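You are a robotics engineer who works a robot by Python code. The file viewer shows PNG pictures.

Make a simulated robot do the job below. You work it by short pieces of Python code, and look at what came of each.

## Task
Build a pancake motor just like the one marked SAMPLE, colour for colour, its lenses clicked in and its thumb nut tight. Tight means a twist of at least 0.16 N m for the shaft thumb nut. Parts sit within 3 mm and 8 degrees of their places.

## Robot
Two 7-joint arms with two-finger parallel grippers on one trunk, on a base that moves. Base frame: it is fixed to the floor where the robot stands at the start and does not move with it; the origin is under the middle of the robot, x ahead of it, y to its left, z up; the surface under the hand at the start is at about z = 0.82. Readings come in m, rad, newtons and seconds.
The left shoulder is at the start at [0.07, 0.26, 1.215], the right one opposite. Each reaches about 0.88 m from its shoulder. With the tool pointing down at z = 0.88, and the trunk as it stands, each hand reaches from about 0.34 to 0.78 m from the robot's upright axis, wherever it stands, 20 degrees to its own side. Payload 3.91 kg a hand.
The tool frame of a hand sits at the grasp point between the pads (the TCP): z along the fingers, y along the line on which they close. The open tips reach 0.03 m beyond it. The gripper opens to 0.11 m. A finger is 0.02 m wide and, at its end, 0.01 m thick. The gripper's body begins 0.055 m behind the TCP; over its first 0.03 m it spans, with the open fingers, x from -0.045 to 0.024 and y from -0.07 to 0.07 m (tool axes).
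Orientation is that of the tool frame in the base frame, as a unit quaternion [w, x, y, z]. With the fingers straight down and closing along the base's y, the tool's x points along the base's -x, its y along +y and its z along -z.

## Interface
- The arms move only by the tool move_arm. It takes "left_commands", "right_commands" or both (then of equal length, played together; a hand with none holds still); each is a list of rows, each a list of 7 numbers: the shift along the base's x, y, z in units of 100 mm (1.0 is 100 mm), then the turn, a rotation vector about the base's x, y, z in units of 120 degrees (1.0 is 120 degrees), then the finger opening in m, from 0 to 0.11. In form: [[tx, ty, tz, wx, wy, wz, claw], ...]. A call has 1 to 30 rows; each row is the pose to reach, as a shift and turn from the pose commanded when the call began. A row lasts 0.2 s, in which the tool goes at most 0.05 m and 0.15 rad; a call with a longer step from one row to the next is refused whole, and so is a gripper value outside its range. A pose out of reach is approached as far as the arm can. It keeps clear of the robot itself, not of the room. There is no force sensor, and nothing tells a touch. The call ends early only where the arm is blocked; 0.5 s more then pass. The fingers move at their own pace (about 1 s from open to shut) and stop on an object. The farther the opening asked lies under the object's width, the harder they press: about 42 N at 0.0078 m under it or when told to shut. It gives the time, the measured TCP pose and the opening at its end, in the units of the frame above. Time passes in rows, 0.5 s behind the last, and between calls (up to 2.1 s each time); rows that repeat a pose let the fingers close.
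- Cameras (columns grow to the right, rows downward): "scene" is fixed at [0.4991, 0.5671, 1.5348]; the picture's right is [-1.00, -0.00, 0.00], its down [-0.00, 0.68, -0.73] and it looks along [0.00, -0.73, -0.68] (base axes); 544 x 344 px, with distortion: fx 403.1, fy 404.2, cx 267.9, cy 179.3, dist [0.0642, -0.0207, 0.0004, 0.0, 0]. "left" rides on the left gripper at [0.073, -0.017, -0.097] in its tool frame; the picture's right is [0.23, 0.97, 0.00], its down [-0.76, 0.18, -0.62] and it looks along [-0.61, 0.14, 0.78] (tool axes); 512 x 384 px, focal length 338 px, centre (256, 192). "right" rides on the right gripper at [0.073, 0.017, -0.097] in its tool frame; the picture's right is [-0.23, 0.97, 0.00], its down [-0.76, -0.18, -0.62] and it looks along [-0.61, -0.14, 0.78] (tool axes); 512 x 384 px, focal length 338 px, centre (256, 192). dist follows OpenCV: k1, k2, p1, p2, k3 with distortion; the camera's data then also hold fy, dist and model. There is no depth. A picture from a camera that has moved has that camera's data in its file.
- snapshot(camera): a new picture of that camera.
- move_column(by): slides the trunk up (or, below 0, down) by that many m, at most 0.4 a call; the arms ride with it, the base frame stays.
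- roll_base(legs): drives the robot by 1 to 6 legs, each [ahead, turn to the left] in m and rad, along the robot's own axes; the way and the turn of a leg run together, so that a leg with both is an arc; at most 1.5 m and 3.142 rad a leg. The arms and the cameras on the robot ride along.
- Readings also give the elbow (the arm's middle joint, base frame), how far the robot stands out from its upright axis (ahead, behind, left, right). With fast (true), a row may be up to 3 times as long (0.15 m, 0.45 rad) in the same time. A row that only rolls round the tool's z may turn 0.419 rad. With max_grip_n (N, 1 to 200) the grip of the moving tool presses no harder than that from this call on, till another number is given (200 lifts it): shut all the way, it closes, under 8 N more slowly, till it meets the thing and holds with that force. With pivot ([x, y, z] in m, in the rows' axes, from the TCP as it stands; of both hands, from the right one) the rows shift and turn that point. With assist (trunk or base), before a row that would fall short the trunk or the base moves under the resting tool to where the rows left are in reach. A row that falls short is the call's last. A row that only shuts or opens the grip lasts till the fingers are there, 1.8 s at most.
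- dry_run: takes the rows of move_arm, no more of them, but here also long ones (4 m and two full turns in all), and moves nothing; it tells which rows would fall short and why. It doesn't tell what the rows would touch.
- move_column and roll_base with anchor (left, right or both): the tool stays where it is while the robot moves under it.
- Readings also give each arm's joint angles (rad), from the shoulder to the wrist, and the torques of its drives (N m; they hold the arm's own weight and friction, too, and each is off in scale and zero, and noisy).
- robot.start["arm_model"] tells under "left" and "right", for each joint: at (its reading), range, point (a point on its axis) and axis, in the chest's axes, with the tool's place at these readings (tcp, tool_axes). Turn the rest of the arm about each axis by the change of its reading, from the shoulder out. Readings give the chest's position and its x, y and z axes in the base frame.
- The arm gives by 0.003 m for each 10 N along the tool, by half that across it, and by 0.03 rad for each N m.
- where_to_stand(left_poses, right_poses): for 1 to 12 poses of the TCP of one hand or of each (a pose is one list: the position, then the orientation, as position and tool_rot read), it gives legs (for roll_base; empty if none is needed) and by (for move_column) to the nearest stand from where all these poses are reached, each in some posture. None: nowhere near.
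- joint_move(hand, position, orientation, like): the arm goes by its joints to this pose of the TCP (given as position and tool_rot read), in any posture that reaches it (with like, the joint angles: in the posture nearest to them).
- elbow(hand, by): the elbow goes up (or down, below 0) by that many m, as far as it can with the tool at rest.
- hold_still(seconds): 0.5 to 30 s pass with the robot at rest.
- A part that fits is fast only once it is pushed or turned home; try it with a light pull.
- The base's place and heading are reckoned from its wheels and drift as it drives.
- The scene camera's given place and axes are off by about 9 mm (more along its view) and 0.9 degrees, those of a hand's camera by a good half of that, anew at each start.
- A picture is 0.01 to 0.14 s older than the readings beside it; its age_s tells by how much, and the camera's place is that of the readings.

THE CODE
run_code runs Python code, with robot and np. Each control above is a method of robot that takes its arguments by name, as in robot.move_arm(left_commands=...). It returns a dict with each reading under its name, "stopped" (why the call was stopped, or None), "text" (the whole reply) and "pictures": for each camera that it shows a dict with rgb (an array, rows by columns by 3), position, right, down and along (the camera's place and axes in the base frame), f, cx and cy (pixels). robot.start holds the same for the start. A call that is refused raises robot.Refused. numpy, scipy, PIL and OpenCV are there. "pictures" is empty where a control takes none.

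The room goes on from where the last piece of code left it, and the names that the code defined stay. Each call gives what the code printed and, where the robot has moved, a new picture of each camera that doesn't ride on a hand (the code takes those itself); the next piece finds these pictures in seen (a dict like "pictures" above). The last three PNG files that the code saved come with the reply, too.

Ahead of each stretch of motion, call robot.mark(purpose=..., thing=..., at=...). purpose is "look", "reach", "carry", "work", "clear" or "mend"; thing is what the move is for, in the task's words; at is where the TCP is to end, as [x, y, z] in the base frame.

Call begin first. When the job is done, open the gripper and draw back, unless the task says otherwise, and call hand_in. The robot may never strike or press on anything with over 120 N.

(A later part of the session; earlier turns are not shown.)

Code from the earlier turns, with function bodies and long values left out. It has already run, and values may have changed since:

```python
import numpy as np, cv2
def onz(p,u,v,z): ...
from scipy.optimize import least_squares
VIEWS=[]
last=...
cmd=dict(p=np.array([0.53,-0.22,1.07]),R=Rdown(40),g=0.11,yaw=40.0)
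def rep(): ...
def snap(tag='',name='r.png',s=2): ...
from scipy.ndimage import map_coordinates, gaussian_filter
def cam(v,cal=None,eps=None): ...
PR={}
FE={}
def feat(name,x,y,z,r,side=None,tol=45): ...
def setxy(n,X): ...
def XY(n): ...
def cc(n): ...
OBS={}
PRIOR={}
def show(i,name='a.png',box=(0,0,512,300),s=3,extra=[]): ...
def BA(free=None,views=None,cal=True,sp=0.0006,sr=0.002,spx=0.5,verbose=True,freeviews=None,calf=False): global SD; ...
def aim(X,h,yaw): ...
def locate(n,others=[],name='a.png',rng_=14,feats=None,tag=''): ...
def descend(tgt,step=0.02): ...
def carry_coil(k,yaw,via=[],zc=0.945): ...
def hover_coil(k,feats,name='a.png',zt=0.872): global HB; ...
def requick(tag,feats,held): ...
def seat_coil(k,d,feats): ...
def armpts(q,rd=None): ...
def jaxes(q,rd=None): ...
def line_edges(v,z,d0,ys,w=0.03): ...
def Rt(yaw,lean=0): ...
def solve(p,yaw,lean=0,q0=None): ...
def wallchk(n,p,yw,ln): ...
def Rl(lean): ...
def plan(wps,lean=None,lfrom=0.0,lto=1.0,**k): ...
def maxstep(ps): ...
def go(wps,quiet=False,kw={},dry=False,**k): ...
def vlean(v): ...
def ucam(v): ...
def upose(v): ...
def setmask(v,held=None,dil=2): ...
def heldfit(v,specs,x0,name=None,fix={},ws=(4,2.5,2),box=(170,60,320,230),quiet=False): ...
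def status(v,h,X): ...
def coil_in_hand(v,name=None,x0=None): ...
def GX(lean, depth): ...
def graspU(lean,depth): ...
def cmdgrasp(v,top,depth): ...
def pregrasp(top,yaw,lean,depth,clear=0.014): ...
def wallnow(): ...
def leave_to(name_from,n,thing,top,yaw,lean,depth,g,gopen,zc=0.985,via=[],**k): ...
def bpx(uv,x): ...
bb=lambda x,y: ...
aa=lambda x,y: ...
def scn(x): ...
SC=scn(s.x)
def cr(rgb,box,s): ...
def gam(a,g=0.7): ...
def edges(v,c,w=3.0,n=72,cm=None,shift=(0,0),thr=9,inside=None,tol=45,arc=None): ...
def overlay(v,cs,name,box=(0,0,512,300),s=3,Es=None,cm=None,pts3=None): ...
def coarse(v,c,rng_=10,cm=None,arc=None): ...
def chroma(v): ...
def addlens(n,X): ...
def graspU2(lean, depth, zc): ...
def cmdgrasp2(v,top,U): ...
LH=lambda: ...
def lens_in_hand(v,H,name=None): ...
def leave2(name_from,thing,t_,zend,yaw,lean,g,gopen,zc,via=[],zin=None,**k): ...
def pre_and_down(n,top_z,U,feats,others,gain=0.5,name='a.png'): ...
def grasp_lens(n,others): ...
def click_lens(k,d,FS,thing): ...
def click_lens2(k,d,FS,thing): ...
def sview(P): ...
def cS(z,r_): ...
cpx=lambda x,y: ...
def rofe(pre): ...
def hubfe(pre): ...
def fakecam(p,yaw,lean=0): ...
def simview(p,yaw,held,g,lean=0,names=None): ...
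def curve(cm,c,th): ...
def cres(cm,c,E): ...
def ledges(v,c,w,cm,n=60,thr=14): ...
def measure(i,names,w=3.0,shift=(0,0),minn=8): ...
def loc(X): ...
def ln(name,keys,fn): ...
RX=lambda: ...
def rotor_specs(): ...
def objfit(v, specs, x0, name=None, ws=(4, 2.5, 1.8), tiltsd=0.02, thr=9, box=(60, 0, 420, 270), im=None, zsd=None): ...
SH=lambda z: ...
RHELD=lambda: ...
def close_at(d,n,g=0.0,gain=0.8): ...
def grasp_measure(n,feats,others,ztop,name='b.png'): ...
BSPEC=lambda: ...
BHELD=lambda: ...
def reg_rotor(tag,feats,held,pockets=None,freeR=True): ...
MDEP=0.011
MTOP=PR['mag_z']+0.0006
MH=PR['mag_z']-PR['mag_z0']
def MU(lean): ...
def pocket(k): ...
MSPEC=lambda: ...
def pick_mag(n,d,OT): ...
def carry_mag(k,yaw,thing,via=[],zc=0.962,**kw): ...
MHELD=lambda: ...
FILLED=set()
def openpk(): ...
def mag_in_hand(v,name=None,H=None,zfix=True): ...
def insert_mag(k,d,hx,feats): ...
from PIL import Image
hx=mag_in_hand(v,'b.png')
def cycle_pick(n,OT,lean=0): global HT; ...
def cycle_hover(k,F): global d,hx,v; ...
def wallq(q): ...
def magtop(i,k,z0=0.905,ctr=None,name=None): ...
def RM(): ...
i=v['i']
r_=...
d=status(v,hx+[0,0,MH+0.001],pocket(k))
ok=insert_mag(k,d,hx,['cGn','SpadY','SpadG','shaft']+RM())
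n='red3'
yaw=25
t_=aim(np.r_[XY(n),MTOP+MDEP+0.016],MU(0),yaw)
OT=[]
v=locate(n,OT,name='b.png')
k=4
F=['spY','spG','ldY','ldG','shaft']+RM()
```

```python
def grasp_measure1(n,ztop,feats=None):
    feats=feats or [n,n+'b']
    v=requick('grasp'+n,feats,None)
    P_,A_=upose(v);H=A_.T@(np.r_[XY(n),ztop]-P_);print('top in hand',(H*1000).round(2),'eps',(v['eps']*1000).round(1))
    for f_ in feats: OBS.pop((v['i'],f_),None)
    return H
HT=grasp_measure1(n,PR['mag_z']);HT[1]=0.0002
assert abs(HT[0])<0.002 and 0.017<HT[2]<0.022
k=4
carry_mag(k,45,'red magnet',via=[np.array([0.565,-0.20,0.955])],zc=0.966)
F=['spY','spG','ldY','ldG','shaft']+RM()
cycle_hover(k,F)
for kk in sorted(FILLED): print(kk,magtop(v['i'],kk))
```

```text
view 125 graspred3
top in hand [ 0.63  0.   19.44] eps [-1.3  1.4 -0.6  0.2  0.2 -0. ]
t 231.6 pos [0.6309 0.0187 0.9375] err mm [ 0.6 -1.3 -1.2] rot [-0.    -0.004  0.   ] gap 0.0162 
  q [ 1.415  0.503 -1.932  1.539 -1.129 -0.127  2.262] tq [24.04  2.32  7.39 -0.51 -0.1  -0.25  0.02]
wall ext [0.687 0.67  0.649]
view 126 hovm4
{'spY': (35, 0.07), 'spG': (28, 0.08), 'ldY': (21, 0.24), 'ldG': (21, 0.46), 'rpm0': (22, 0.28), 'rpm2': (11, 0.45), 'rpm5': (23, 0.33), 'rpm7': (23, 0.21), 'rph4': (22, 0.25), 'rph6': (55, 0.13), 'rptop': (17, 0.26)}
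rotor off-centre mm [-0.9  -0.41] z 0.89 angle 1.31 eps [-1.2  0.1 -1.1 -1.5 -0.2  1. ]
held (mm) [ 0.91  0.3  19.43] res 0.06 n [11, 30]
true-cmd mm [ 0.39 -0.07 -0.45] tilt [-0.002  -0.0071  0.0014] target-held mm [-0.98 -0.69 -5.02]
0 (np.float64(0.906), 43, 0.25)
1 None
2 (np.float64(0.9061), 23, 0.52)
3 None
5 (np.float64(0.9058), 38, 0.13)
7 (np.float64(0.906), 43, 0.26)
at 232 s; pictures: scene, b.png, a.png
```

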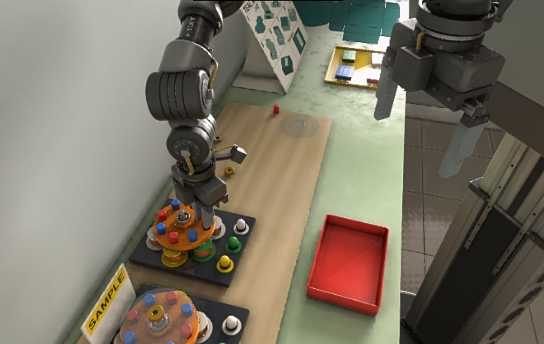

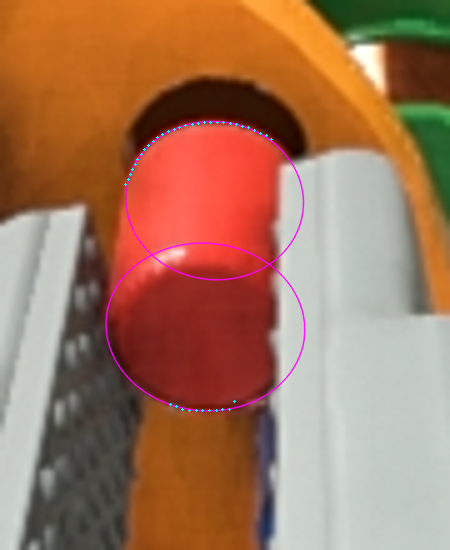

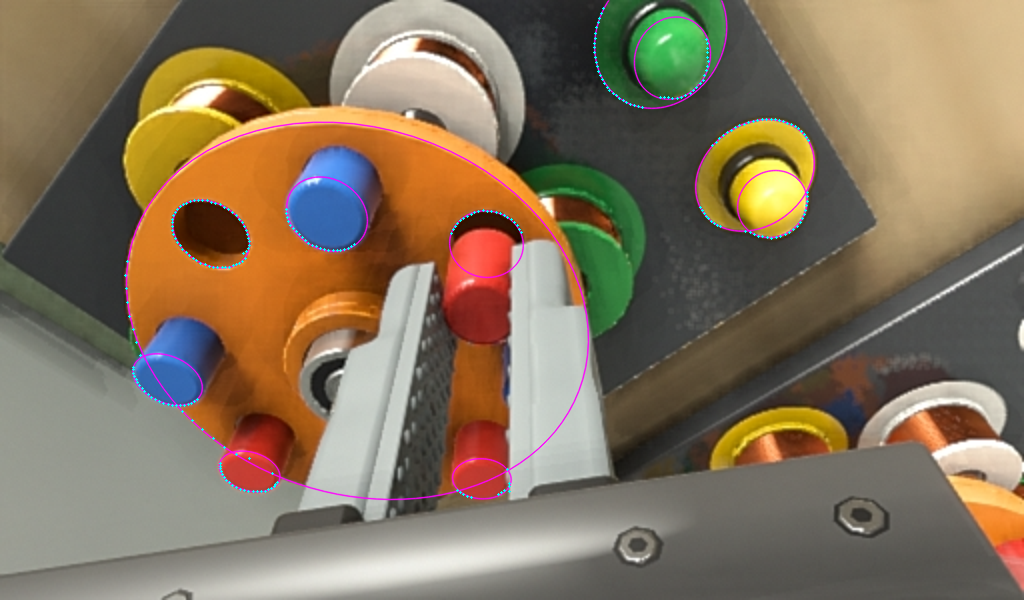

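```python
ok=insert_mag(k,d,hx,F);print(ok)
for uv in ((700,255),(858,280),(925,110),(680,307),(995,352)): print(uv,onz(SC,uv[0]/3,uv[1]/3,0.828))
print('red4',onz(SC,828/3,319/3,MTOP),XY('red4'))
for yaw in (15,30,45):
    q=solve(np.r_[XY('red4'),0.876],yaw)[0];P_,A_,pp_=armpts(q);print(yaw,q.round(2),np.round(pp_,3).tolist())
```

```text
view 127 inm
held (mm) [ 0.91  0.31 19.42] res 0.02 n [12]
true-cmd mm [0.29 0.73 1.81] tilt [-0.0035  0.0047  0.004 ] target-held mm [ 0.47 -0.84  2.21]
view 128 seatm
held (mm) [ 0.91  0.3  18.57] res 0.0 n [12]
true-cmd mm [-0.13  0.26  2.71] tilt [-0.0023  0.0042  0.001 ] target-held mm [0.63 0.   6.95]
t 234.0 pos [0.6302 0.0193 0.9245] err mm [0.5 0.3 1.8] rot [-0.001  0.002  0.   ] gap 0.0166 
  q [ 1.389  0.494 -1.936  1.508 -1.112 -0.131  2.241] tq [21.38  1.89  6.69 -0.12  0.26 -0.28  0.04]
True
(700, 255) [ 0.619  -0.6506  0.828 ]
(858, 280) [ 0.4413 -0.6013  0.828 ]
(925, 110) [ 0.3391 -1.0261  0.828 ]
(680, 307) [ 0.6335 -0.5447  0.828 ]
(995, 352) [ 0.3048 -0.4664  0.828 ]
red4 [ 0.4763 -0.4804  0.8571] [ 0.4765 -0.485 ]
15 [ 0.02  1.61 -1.19  1.74 -0.4  -0.11  1.82] [[0.193, -0.129, 1.371], [0.224, -0.194, 1.371], [0.273, -0.296, 1.376], [0.398, -0.531, 1.359], [0.481, -0.493, 1.143], [0.476, -0.485, 1.066], [0.477, -0.485, 1.011]]
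30 [ 0.05  1.61 -1.22  1.74 -0.41 -0.11  1.56] [[0.193, -0.129, 1.371], [0.224, -0.194, 1.371], [0.273, -0.296, 1.376], [0.398, -0.532, 1.358], [0.481, -0.493, 1.143], [0.476, -0.485, 1.066], [0.477, -0.485, 1.011]]
45 [ 0.01  1.61 -1.19  1.74 -0.4  -0.11  1.3 ] [[0.193, -0.129, 1.371], [0.224, -0.194, 1.371], [0.273, -0.296, 1.376], [0.398, -0.531, 1.359], [0.481, -0.493, 1.143], [0.476, -0.485, 1.066], [0.476, -0.485, 1.011]]
at 234 s; pictures: scene, a.png
```

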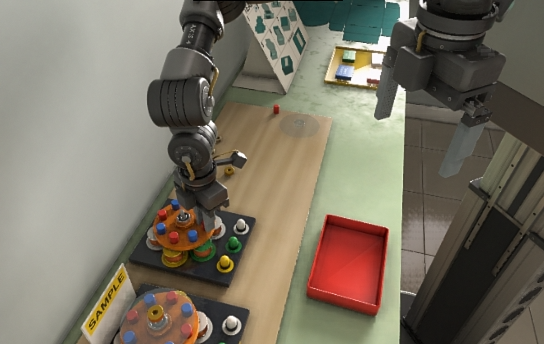

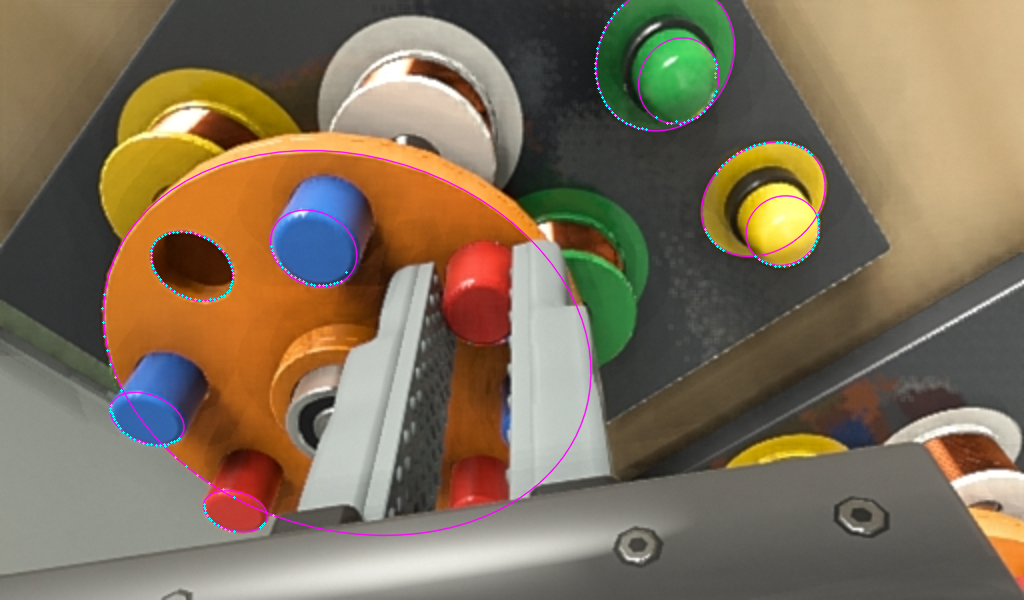

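```python
print([j['range'] for j in robot.start['arm_model']['right']['joints']] if 'joints' in robot.start['arm_model']['right'] else robot.start['arm_model']['right'])
n='red4';yaw=35
setxy(n,np.array([0.4765,-0.484]))
t_=aim(np.r_[XY(n),MTOP+MDEP+0.016],MU(0),yaw)
r_=go([np.r_[cmd['p'][:2],0.972],np.r_[t_[:2],0.94],t_,t_-[0,0,0.027]],yaw=yaw,dry=True,rad=0.03)
print({k_:x for k_,x in r_.items() if k_ not in('text','pictures')})
```

```text
{'at': [-0.43319, 2.56005, 0.70721, 2.09282, -1.04999, 0.72047, 2.86478], 'range': [[-1.15192, 2.96706], [-0.40143, 2.56563], [-2.56563, 2.56563], [0.03491, 2.51327], [-1.46608, 1.46608], [-2.00713, 2.00713], [-3.00197, 3.00197]], 'point': [[0.0698, -0.1876, 0.0001], [0.0698, -0.26, 0.0001], [0.1096, -0.3223, 0.0862], [0.2285, -0.451, 0.2873], [0.3793, -0.2846, 0.221], [0.4285, -0.2986, 0.1627], [0.4286, -0.2986, 0.1077]], 'axis': [[0.0, -1.0, 0.0001], [-0.9077, 0.0001, 0.4196], [0.3506, -0.5493, 0.7585], [-0.4144, 0.6353, 0.6516], [0.7227, -0.2055, 0.66], [0.2736, 0.9618, -0.0002], [0.0002, -0.0002, -1.0]], 'slides': [False, False, False, False, False, False, False], 'tcp': [0.4286, -0.2987, -0.0273], 'tool_axes': [[-1.0, 0.0004, -0.0002], [0.0004, 1.0, -0.0002], [0.0002, -0.0002, -1.0]]}
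21 every row is in reach
{'stopped': None, 'every row is in reach': ''}
at 234 s; pictures: scene
```

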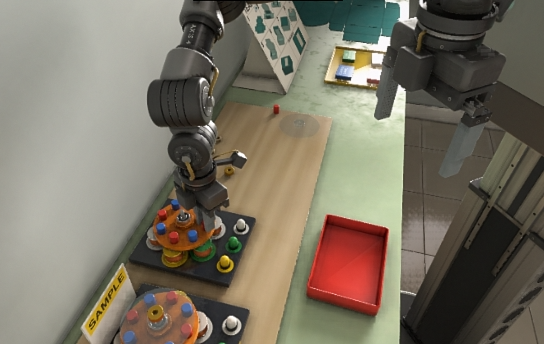

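```python
leave2('red magnet','red magnet',t_,0.876,yaw,0,0.034,0.024,0.972,zin=0.94)
v=snap('hovred4','b.png')
```

```text
t 239.7 pos [ 0.4765 -0.484   0.9028] err mm [ 0.   0.  -0.3] rot [ 0.003  0.003 -0.002] gap 0.0337 
  q [ 1.239  1.721 -2.192  1.812 -0.628 -0.145  1.405] tq [ 3.05  8.3   5.22 -0.19 -0.09 -0.45  0.01]
wall ext [0.574 0.66  0.649]
view 129 hovred4
at 240 s; pictures: scene, b.png
```

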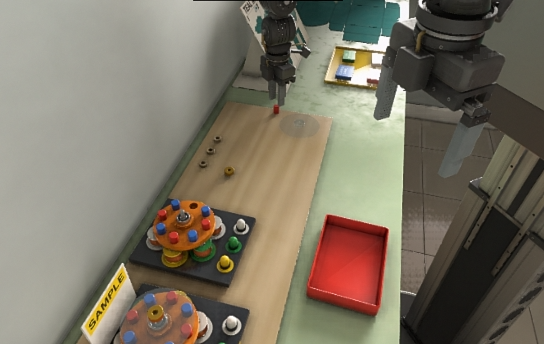

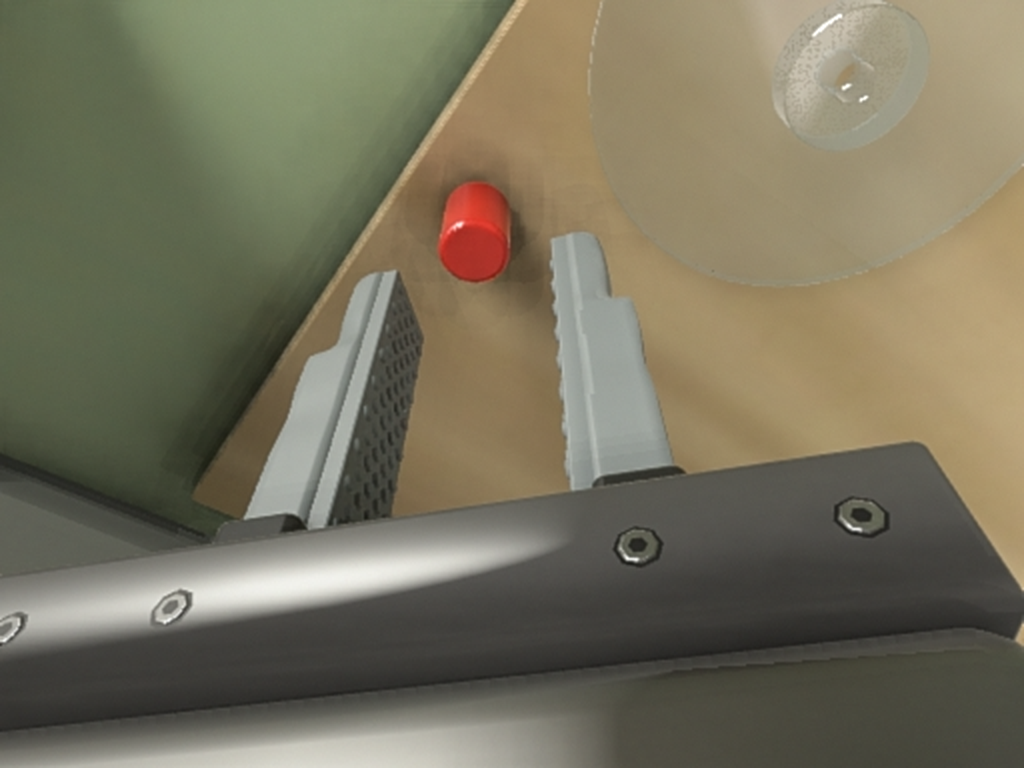

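```python
i=v['i'];setmask(v);print(PRIOR.get('red4.x'),PRIOR.get('red4.y'),[k_ for k_ in OBS if k_[1].startswith('red4')])
sh=coarse(v,cc(n),14,arc=(90,100));old=XY(n)
measure(i,[n,n+'b'],w=3,shift=sh)
for w in (2.5,1.8,1.5):
    BA(free=[n+'.x',n+'.y'],views=[i],cal=False,sp=0.001,verbose=False);measure(i,[n,n+'b'],w=w)
print(sh,(XY(n)-old)*1000,v['eps']*1000)
VR4=[i]
d=pre_and_down(n,MTOP,MU(0),[n,n+'b'],[]);VR4.append(len(VIEWS)-1)
Image.fromarray(VIEWS[-1]['rgb']).resize((1024,768),Image.LANCZOS).save('r.png')
```

```text
None None []
[-4.  1.] [ 0.7708 -1.71  ] [-0.0001 -0.     -0.6559  0.2186 -0.0879 -0.    ]
view 130 prered4
shift [0. 1.] eps [ 0.   0.  -0.7  0.2 -0.1  0. ] good True
view 131 downred4
true-cmd mm [-0.77  0.3  -0.15] tilt [ 0.0041  0.0003 -0.0028] target-held mm [1.07 0.38 0.27]
at 241 s; pictures: scene, b.png, a.png, r.png
```

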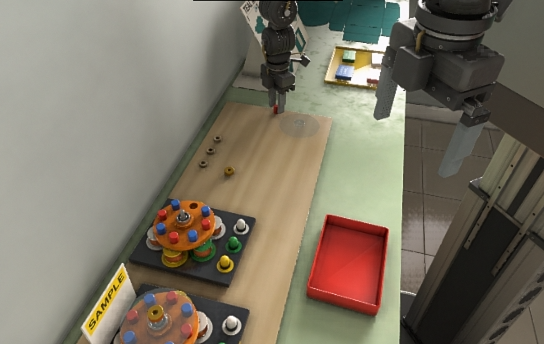

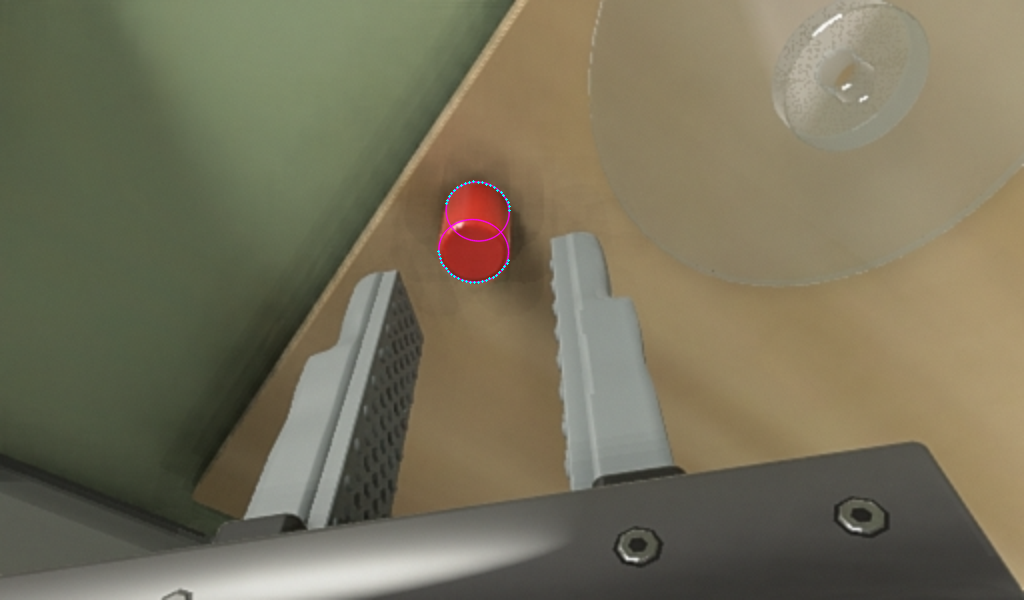

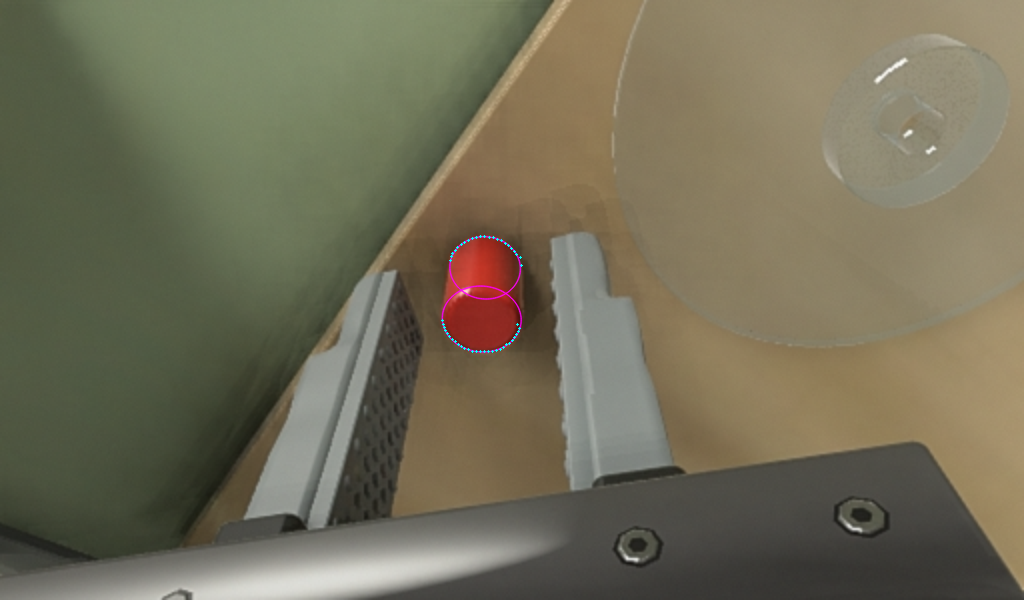

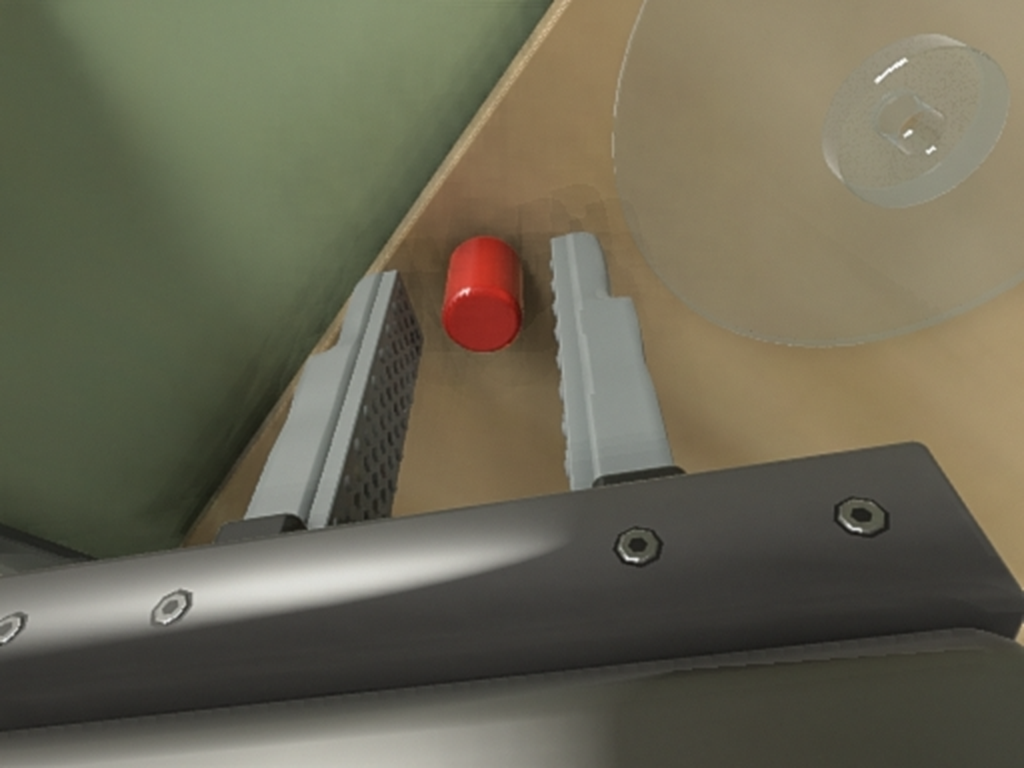

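```python
close_at([d[0],d[1],0],25)
assert 0.015<last['right_finger_gap']<0.0195
HT=grasp_measure1(n,PR['mag_z']);HT[1]=0.0002;VR4.append(len(VIEWS)-1)
assert abs(HT[0])<0.002 and 0.017<HT[2]<0.022
k=6
carry_mag(k,45,'red magnet',via=[np.array([0.52,-0.38,0.955])],zc=0.964)
F=['padY','cY','spG','ldG','spY','ldY','shaft']+RM()
cycle_hover(k,F)
for kk in sorted(FILLED): print(kk,magtop(v['i'],kk))
```

```text
t 241.9 pos [ 0.477  -0.4865  0.8758] err mm [-0.8 -0.3 -0.2] rot [ 0.003  0.003 -0.002] gap 0.0165 
  q [ 1.15   1.63  -2.248  1.737 -0.478 -0.12   1.428] tq [ 4.41  9.89  4.36 -0.89 -0.1  -0.29  0.07]
view 132 graspred4
top in hand [ 0.56 -0.09 19.29] eps [ 0.   1.9 -0.2  0.3 -0.1 -0. ]
t 246.1 pos [ 0.6648 -0.0395  0.9386] err mm [ 0.4  1.  -0.5] rot [ 0.002  0.001 -0.001] gap 0.0165 
  q [ 1.326  0.653 -1.744  1.48  -1.232 -0.164  2.049] tq [22.52  3.09  7.8   0.23  0.07 -0.44  0.09]
wall ext [0.702 0.721 0.692]
view 133 hovm6
{'padY': (42, 0.22), 'cY': (13, 0.51), 'spG': (37, 0.18), 'ldG': (24, 0.17), 'spY': (32, 0.09), 'rpm0': (9, 0.58), 'rpm3': (24, 0.18), 'rpm4': (24, 0.61), 'rpm5': (29, 0.34), 'rph6': (24, 0.14), 'rptop': (13, 0.17)}
rotor off-centre mm [-0.91 -0.6 ] z 0.8899 angle 0.92 eps [-0.1 -0.4  0.3 -1.  -2.3 -3.1]
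held (mm) [ 0.83  0.   19.23] res 0.09 n [12, 31]
true-cmd mm [ 0.44  1.65 -0.99] tilt [-0.0018 -0.0014 -0.0041] target-held mm [-0.78 -1.35 -5.12]
0 (np.float64(0.9056), 20, 0.12)
1 None
2 None
3 (np.float64(0.9059), 43, 0.17)
4 (np.float64(0.905), 36, 0.2)
5 (np.float64(0.9062), 42, 0.27)
7 None
at 246 s; pictures: scene, b.png, a.png
```

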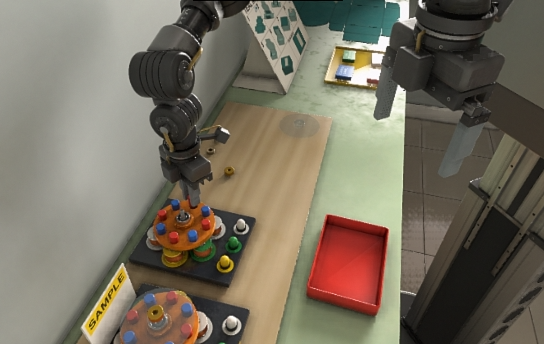

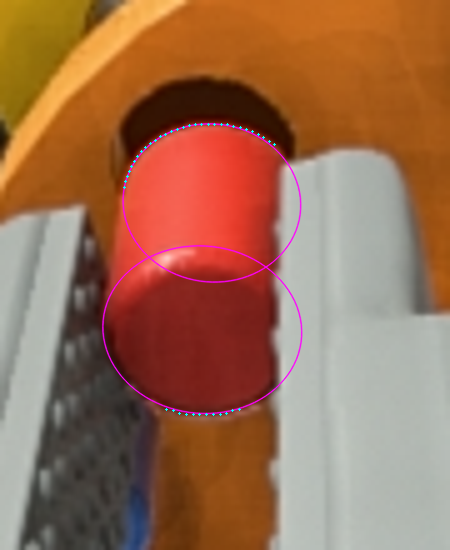

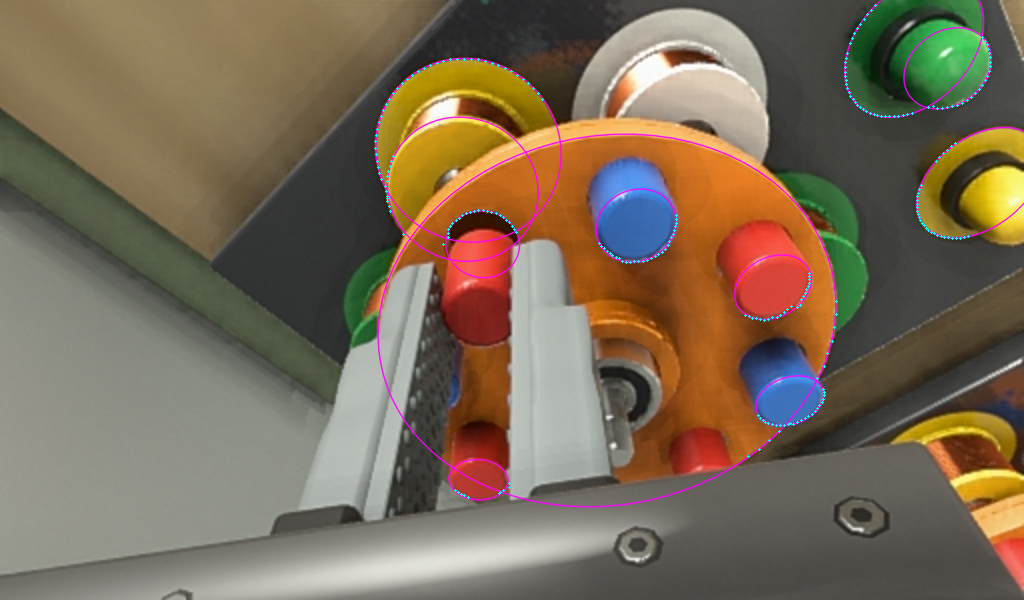

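```python
F=['padY','spG','ldG','spY']+RM()
ok=insert_mag(k,d,hx,F);print(ok)
def enh(rgb,box,s,name):
    a=np.array(Image.fromarray(rgb).crop(box).resize(((box[2]-box[0])*s,(box[3]-box[1])*s),Image.BICUBIC)).astype(float)
    lo=np.percentile(a,1,axis=(0,1));hi=np.percentile(a,99,axis=(0,1));a=np.clip((a-lo)/(hi-lo),0,1)
    Image.fromarray((a*255).astype(np.uint8)).save(name)
enh(VIEWS[131]['rgb'],(400,5,512,115),8,'b.png')
enh(VIEWS[130]['rgb'],(375,0,480,90),8,'c.png')
```

```text
view 134 inm
held (mm) [ 0.83 -0.01 18.94] res 0.02 n [13]
true-cmd mm [-0.28  0.87 -0.93] tilt [ 0.0004 -0.0013 -0.003 ] target-held mm [0.59 0.49 4.15]
view 135 seatm
held (mm) [ 0.82  0.02 18.85] res 0.02 n [11]
true-cmd mm [-0.44  0.37 -0.98] tilt [ 0.0029  0.0025 -0.0019] target-held mm [0.64 0.61 8.66]
t 248.1 pos [ 0.6638 -0.0409  0.924 ] err mm [-0.2  0.5 -0.9] rot [-0.002  0.004  0.   ] gap 0.0165 
  q [ 1.318  0.646 -1.782  1.466 -1.189 -0.161  2.04 ] tq [22.32  2.37  7.43 -0.57  0.04 -0.44  0.05]
True
at 248 s; pictures: scene, a.png, b.png, c.png
```

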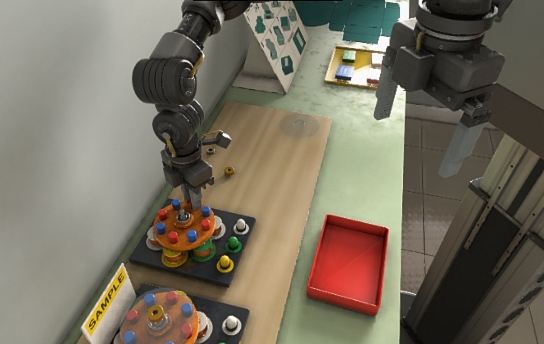

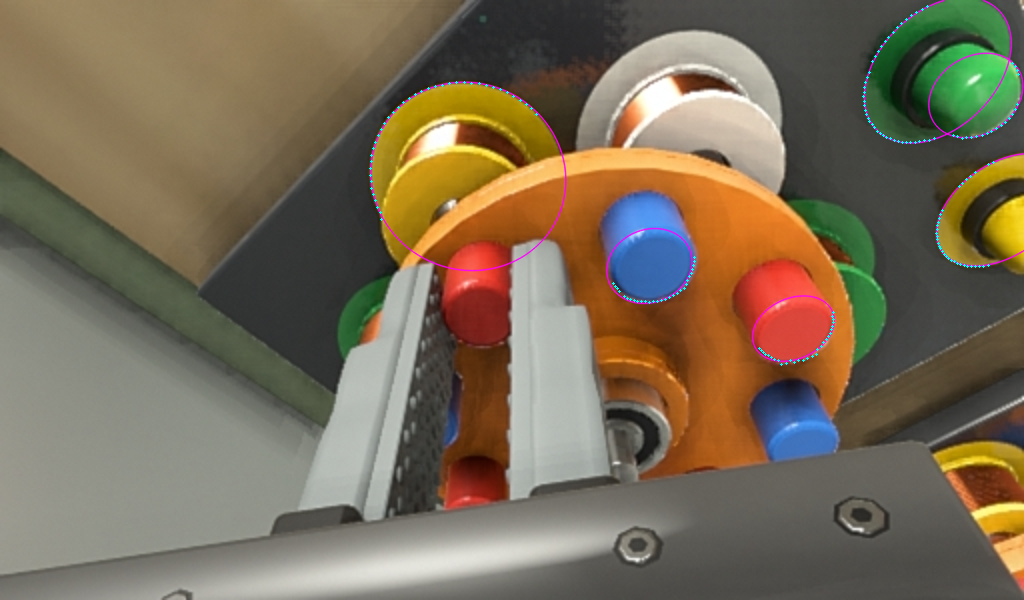

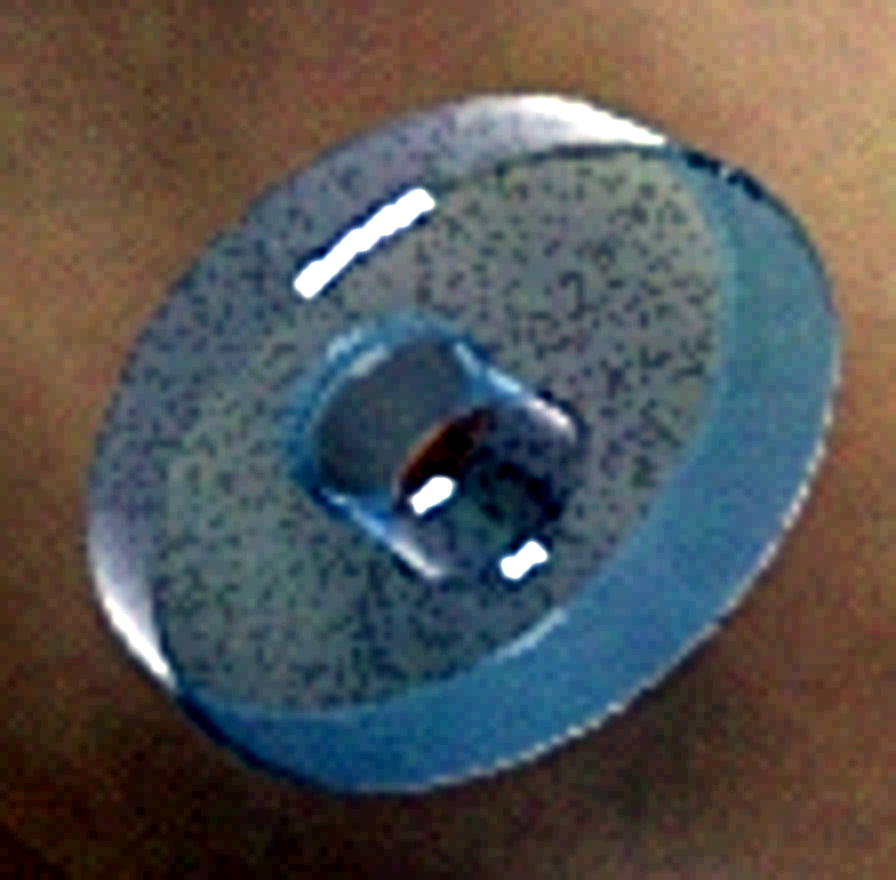

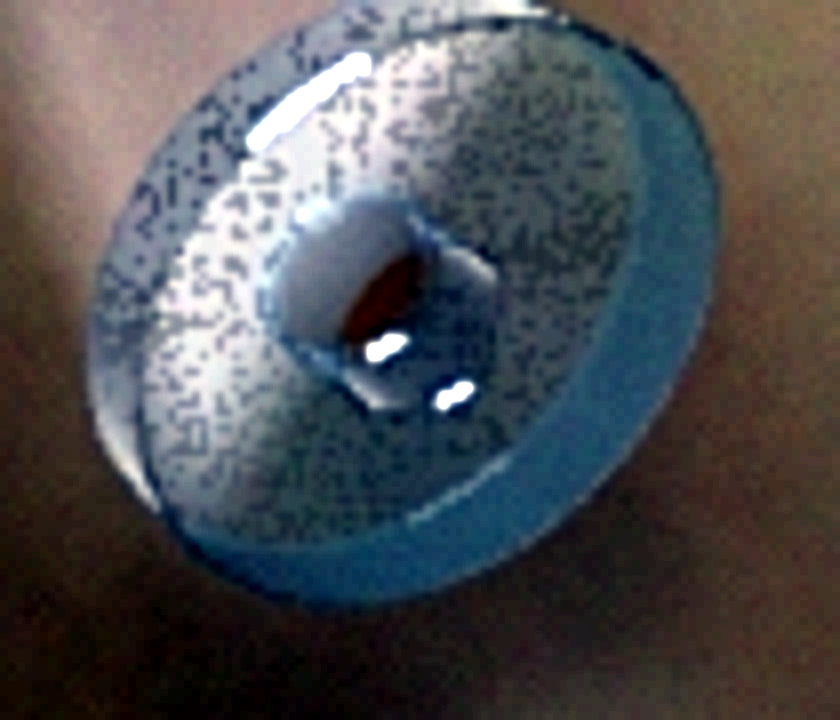

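```python
cv=lambda P,x0,y0,s:(np.array(P,float)+0.5)/s-0.5+[x0,y0]
hb131=cv([(90,520),(120,400),(200,290),(300,180),(400,115),(500,93),(600,110),(690,170),(728,270),(715,400),(640,530),(560,615),(430,685),(300,718),(190,695),(120,620)],400,5,8)
ht131=cv([(160,600),(360,235),(500,165),(600,148),(720,170),(800,240),(838,340),(815,470),(750,590),(640,700),(500,770),(370,793),(260,765),(185,695)],400,5,8)
hb130=cv([(88,360),(110,240),(200,110),(330,5),(600,50),(640,150),(610,300),(510,455),(400,520),(290,550),(170,520),(110,450)],375,0,8)
ht130=cv([(140,400),(165,290),(310,100),(450,25),(540,15),(650,65),(718,190),(690,330),(600,460),(480,560),(340,607),(230,575)],375,0,8)
r131=cv([(643,0),(622,70),(613,150),(625,225),(660,285),(730,330),(820,347),(900,337),(1000,300)],0,0,2)
r130=cv([(603,0),(590,80),(600,160),(640,230),(700,270),(790,287),(880,268),(960,225),(1020,172)],0,0,2)
def f(x):
    o=[]
    for i,hb,ht,rr in((130,hb130,ht130,r130),(131,hb131,ht131,r131)):
        cm=cam(VIEWS[i]);o+=[cres(cm,np.r_[x[:2],x[2],x[3]],hb),cres(cm,np.r_[x[:2],x[4],x[3]],ht),cres(cm,np.r_[x[:2],x[5],x[6]],rr)]
    return np.concatenate(o+[[(x[2]-0.8330)/0.001]])
s=least_squares(f,[0.41,-0.416,0.833,0.016,0.843,0.835,0.064],loss='cauchy',f_scale=0.7,x_scale=0.001);print(s.x,np.median(np.abs(s.fun)))
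xc=s.x
overlay(VIEWS[131],[np.r_[xc[:2],xc[2],xc[3]],np.r_[xc[:2],xc[4],xc[3]],np.r_[xc[:2],xc[5],xc[6]],np.r_[xc[:2],xc[2],0.0045],np.r_[xc[:2],xc[4],0.0045]],'a.png',(290,0,512,190),5)
```

```text
[ 0.4095 -0.4181  0.8365  0.0157  0.8462  0.8367  0.0598] 0.3847565283916898
at 248 s; pictures: a.png
```

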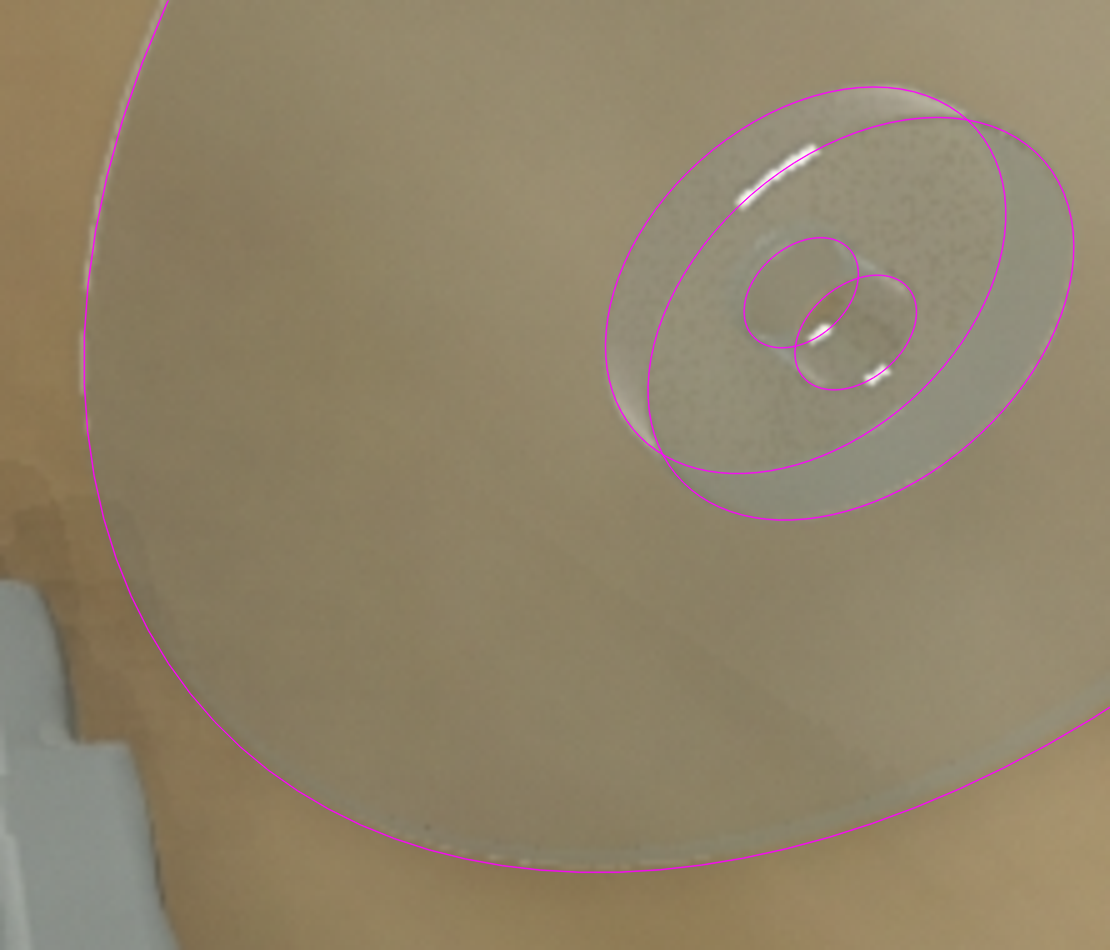

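```python
PR.update({'cv.x':xc[0],'cv.y':xc[1],'cv.z':0.836,'cv.r':0.060,'cv.hz':0.846,'cv.hr':0.0158,'cv.z0':0.8328})
feat('cv','cv.x','cv.y','cv.hz','cv.hr',side=('top',80),tol=0)
feat('cvb','cv.x','cv.y','cv.z','cv.hr',side=('bot',80),tol=0)
feat('cvr','cv.x','cv.y','cv.z','cv.r',side=('top',85),tol=0)
feat('cvr0','cv.x','cv.y','cv.z0','cv.r',side=('bot',85),tol=0)
CV=['cv','cvb','cvr','cvr0']
for f_ in CV: FE[f_]['chr']=True
for i in (130,131):
    for w in (3,2): measure(i,CV,w=w)
print({k_:len(E) for k_,E in OBS.items() if k_[1] in CV})
BA(free=['cv.x','cv.y','cv.z','cv.r','cv.hz','cv.hr'],views=[130,131],cal=False,sp=0.0006)
print({k_:round(x,4) for k_,x in PR.items() if k_.startswith('cv.')})
show(131,'b.png',(256,0,512,190),4)
n='cv';yaw=50
CDEP=0.0075;CU=np.array([0,0,0.03-CDEP])
t_=aim(np.r_[XY(n),0.846+CDEP+0.016],CU,yaw);print(t_)
assert ok and np.linalg.norm(XY('cv')-xc[:2])<0.004
leave2('red magnet','clear cover',t_,0.869,yaw,0,0.048,0.024,0.968,zin=0.93,gfrom=0.3)
v=snap('hovcv','a.png')
```

```text
{}
median |res| 0.158 bad: []
 eps 130 [-0.1 -0.  -0.4  0.2 -0.1 -0. ]
 eps 131 [-0.2 -0.3 -0.3  0.1  0.1 -0. ]
{'cv.x': np.float64(0.4095), 'cv.y': np.float64(-0.4181), 'cv.z': 0.836, 'cv.r': 0.06, 'cv.hz': 0.846, 'cv.hr': 0.0158, 'cv.z0': 0.8328}
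[ 0.4095 -0.4181  0.892 ]
t 253.1 pos [ 0.4083 -0.4193  0.8906] err mm [-1.2 -1.2 -1.4] rot [ 0.002 -0.004 -0.004] gap 0.0478 
  q [ 0.874  1.656 -2.075  2.068 -0.405 -0.407  1.269] tq [ 2.94 13.5   3.22  1.41 -0.08 -0.49  0.01]
wall ext [0.592 0.592 0.565]
view 136 hovcv
at 253 s; pictures: scene, b.png, a.png
```

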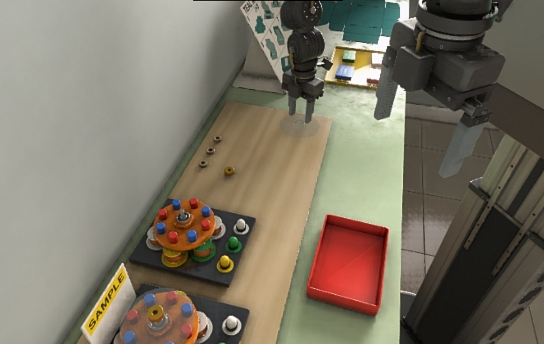

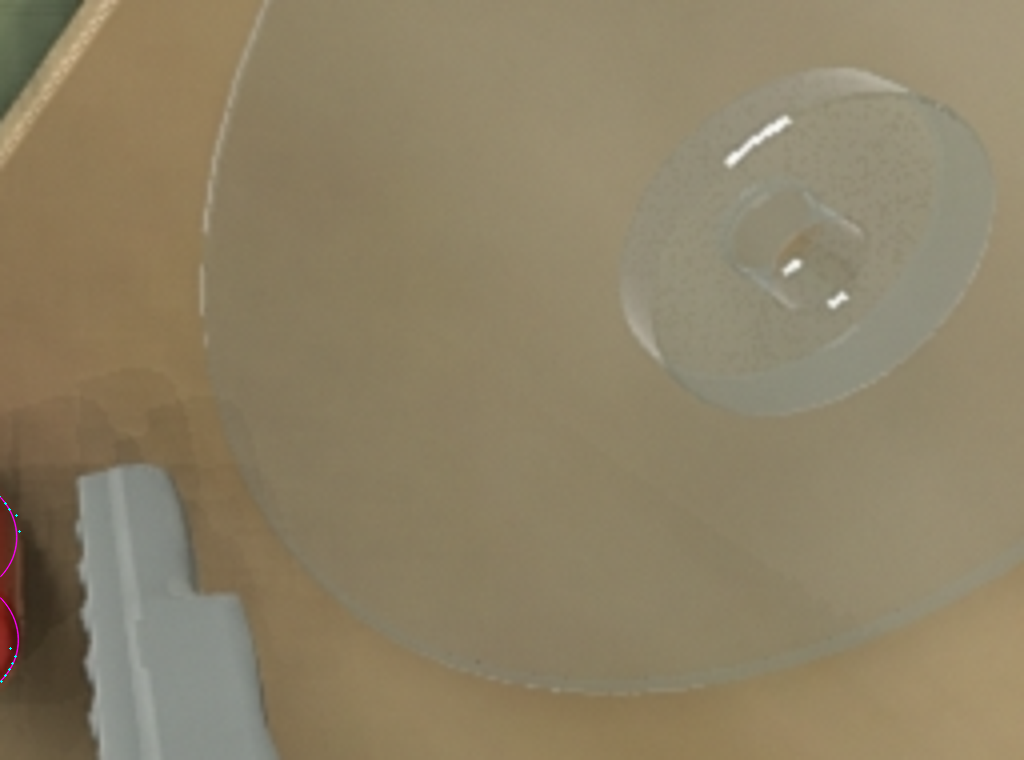

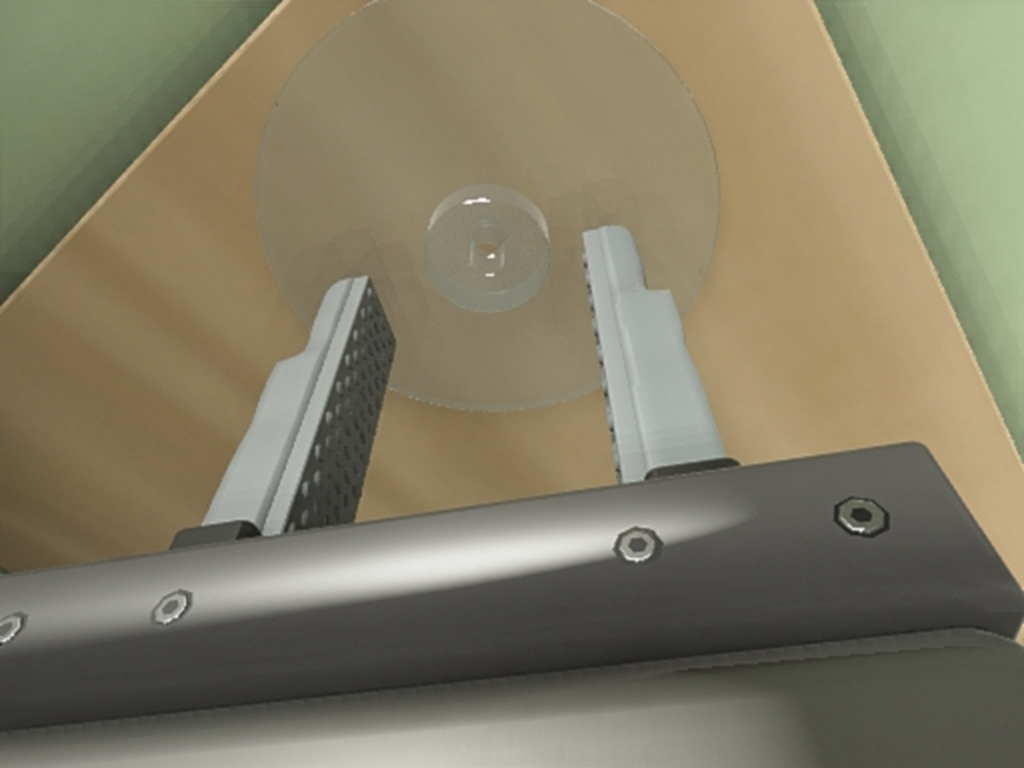

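```python
def chroma(v):
    if 'chr2' not in v:
        a=gaussian_filter(v['rgb'].astype(np.float32),(0.7,0.7,0)); c=a/(a.sum(2,keepdims=True)+20)*500
        v['chr2']=np.stack([(c[...,2]-c[...,0])*2.5,(c[...,1]-c[...,0])*1.5,a.mean(2)*0.4],-1).astype(np.float32)
    return dict(v,f32=v['chr2'])
i=v['i'];setmask(v)
for rep_ in range(2):
  for j in (130,131,i):
    measure(j,CV,w=3 if rep_==0 else 2)
  r_=BA(free=['cv.x','cv.y','cv.z','cv.r','cv.hz','cv.hr'],views=[130,131,i],cal=False,sp=0.0008)
print({k_:(len(x),round(float(np.median(np.abs(x))),2)) for k_,x in r_.items()})
print({k_:round(float(x),4) for k_,x in PR.items() if k_.startswith('cv.')})
show(131,'b.png',(256,0,512,190),4);show(i,'a.png',(110,0,380,220),4)
d=status(v,CU,np.r_[XY('cv'),PR['cv.hz']])
```

```text
median |res| 0.154 bad: []
 eps 130 [-0.2 -0.  -0.3  0.5 -0.3  0.1]
 eps 131 [-0.1 -0.3 -0.5  0.6 -1.   0.2]
 eps 136 [ 0.6  0.1  0.5 -0.4 -0.  -0. ]
median |res| 0.144 bad: []
 eps 130 [-0.2 -0.  -0.3  0.5 -0.3  0.1]
 eps 131 [-0.1 -0.3 -0.5  0.7 -0.9  0.2]
 eps 136 [ 0.7  0.1  0.5 -0.3 -0.  -0. ]
{(130, 'red4'): (25, 0.11), (130, 'red4b'): (22, 0.19), (131, 'red4'): (29, 0.17), (131, 'red4b'): (23, 0.13), (130, 'cv'): (42, 0.08), (130, 'cvb'): (16, 0.14), (130, 'cvr'): (25, 0.11), (130, 'cvr0'): (16, 0.19), (131, 'cv'): (42, 0.06), (131, 'cvb'): (40, 0.41), (131, 'cvr'): (20, 0.14), (131, 'cvr0'): (16, 0.16), (136, 'cv'): (43, 0.09), (136, 'cvb'): (39, 0.23), (136, 'cvr'): (29, 0.12), (136, 'cvr0'): (24, 0.2)}
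{'cv.x': 0.4096, 'cv.y': -0.4175, 'cv.z': 0.8347, 'cv.r': 0.0604, 'cv.hz': 0.8451, 'cv.hr': 0.0159, 'cv.z0': 0.8328}
true-cmd mm [-0.63 -0.12 -0.57] tilt [ 0.002  -0.0035 -0.0043] target-held mm [  0.71   0.75 -23.85]
at 253 s; pictures: b.png, a.png
```

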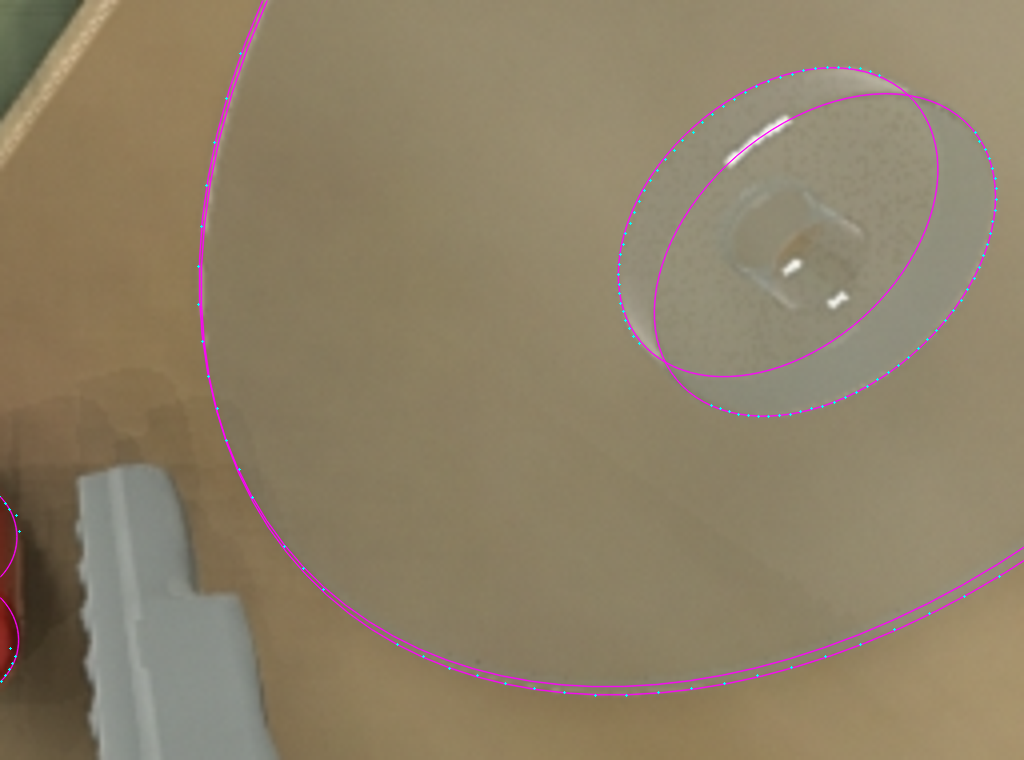

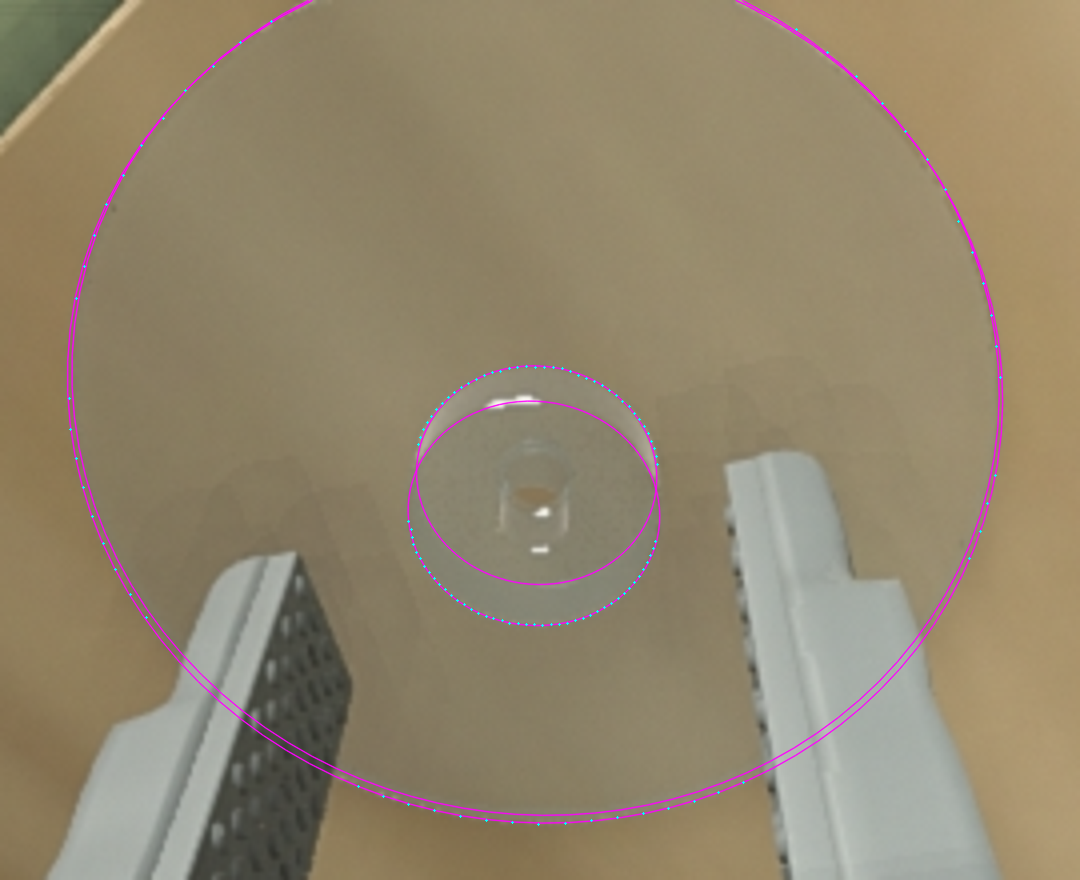

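```python
CDEP=0.008;CU=np.array([0,0,0.03-CDEP]);top=np.r_[XY('cv'),PR['cv.hz']]
t1=cmdgrasp2(v,top,CU);t0=aim(top,CU,cmd['yaw'])
descend(t0+0.5*(t1-t0))
v=requick('downcv',CV,None);d=status(v,CU,top);show(v['i'],'a.png',(90,0,400,250),3);rep()
```

```text
view 137 downcv
true-cmd mm [-0.39  0.48 -1.59] tilt [ 0.0003 -0.0015 -0.0033] target-held mm [ 0.09 -0.53  1.31]
t 253.8 pos [ 0.409  -0.4188  0.8647] err mm [-0.9 -1.4 -2.7] rot [ 0.002  0.001 -0.002] gap 0.0478 
  q [ 0.834  1.581 -2.112  2.004 -0.318 -0.407  1.269] tq [ 2.98 13.19  2.81  1.05  0.04 -0.44 -0.01]
at 254 s; pictures: scene, a.png
```

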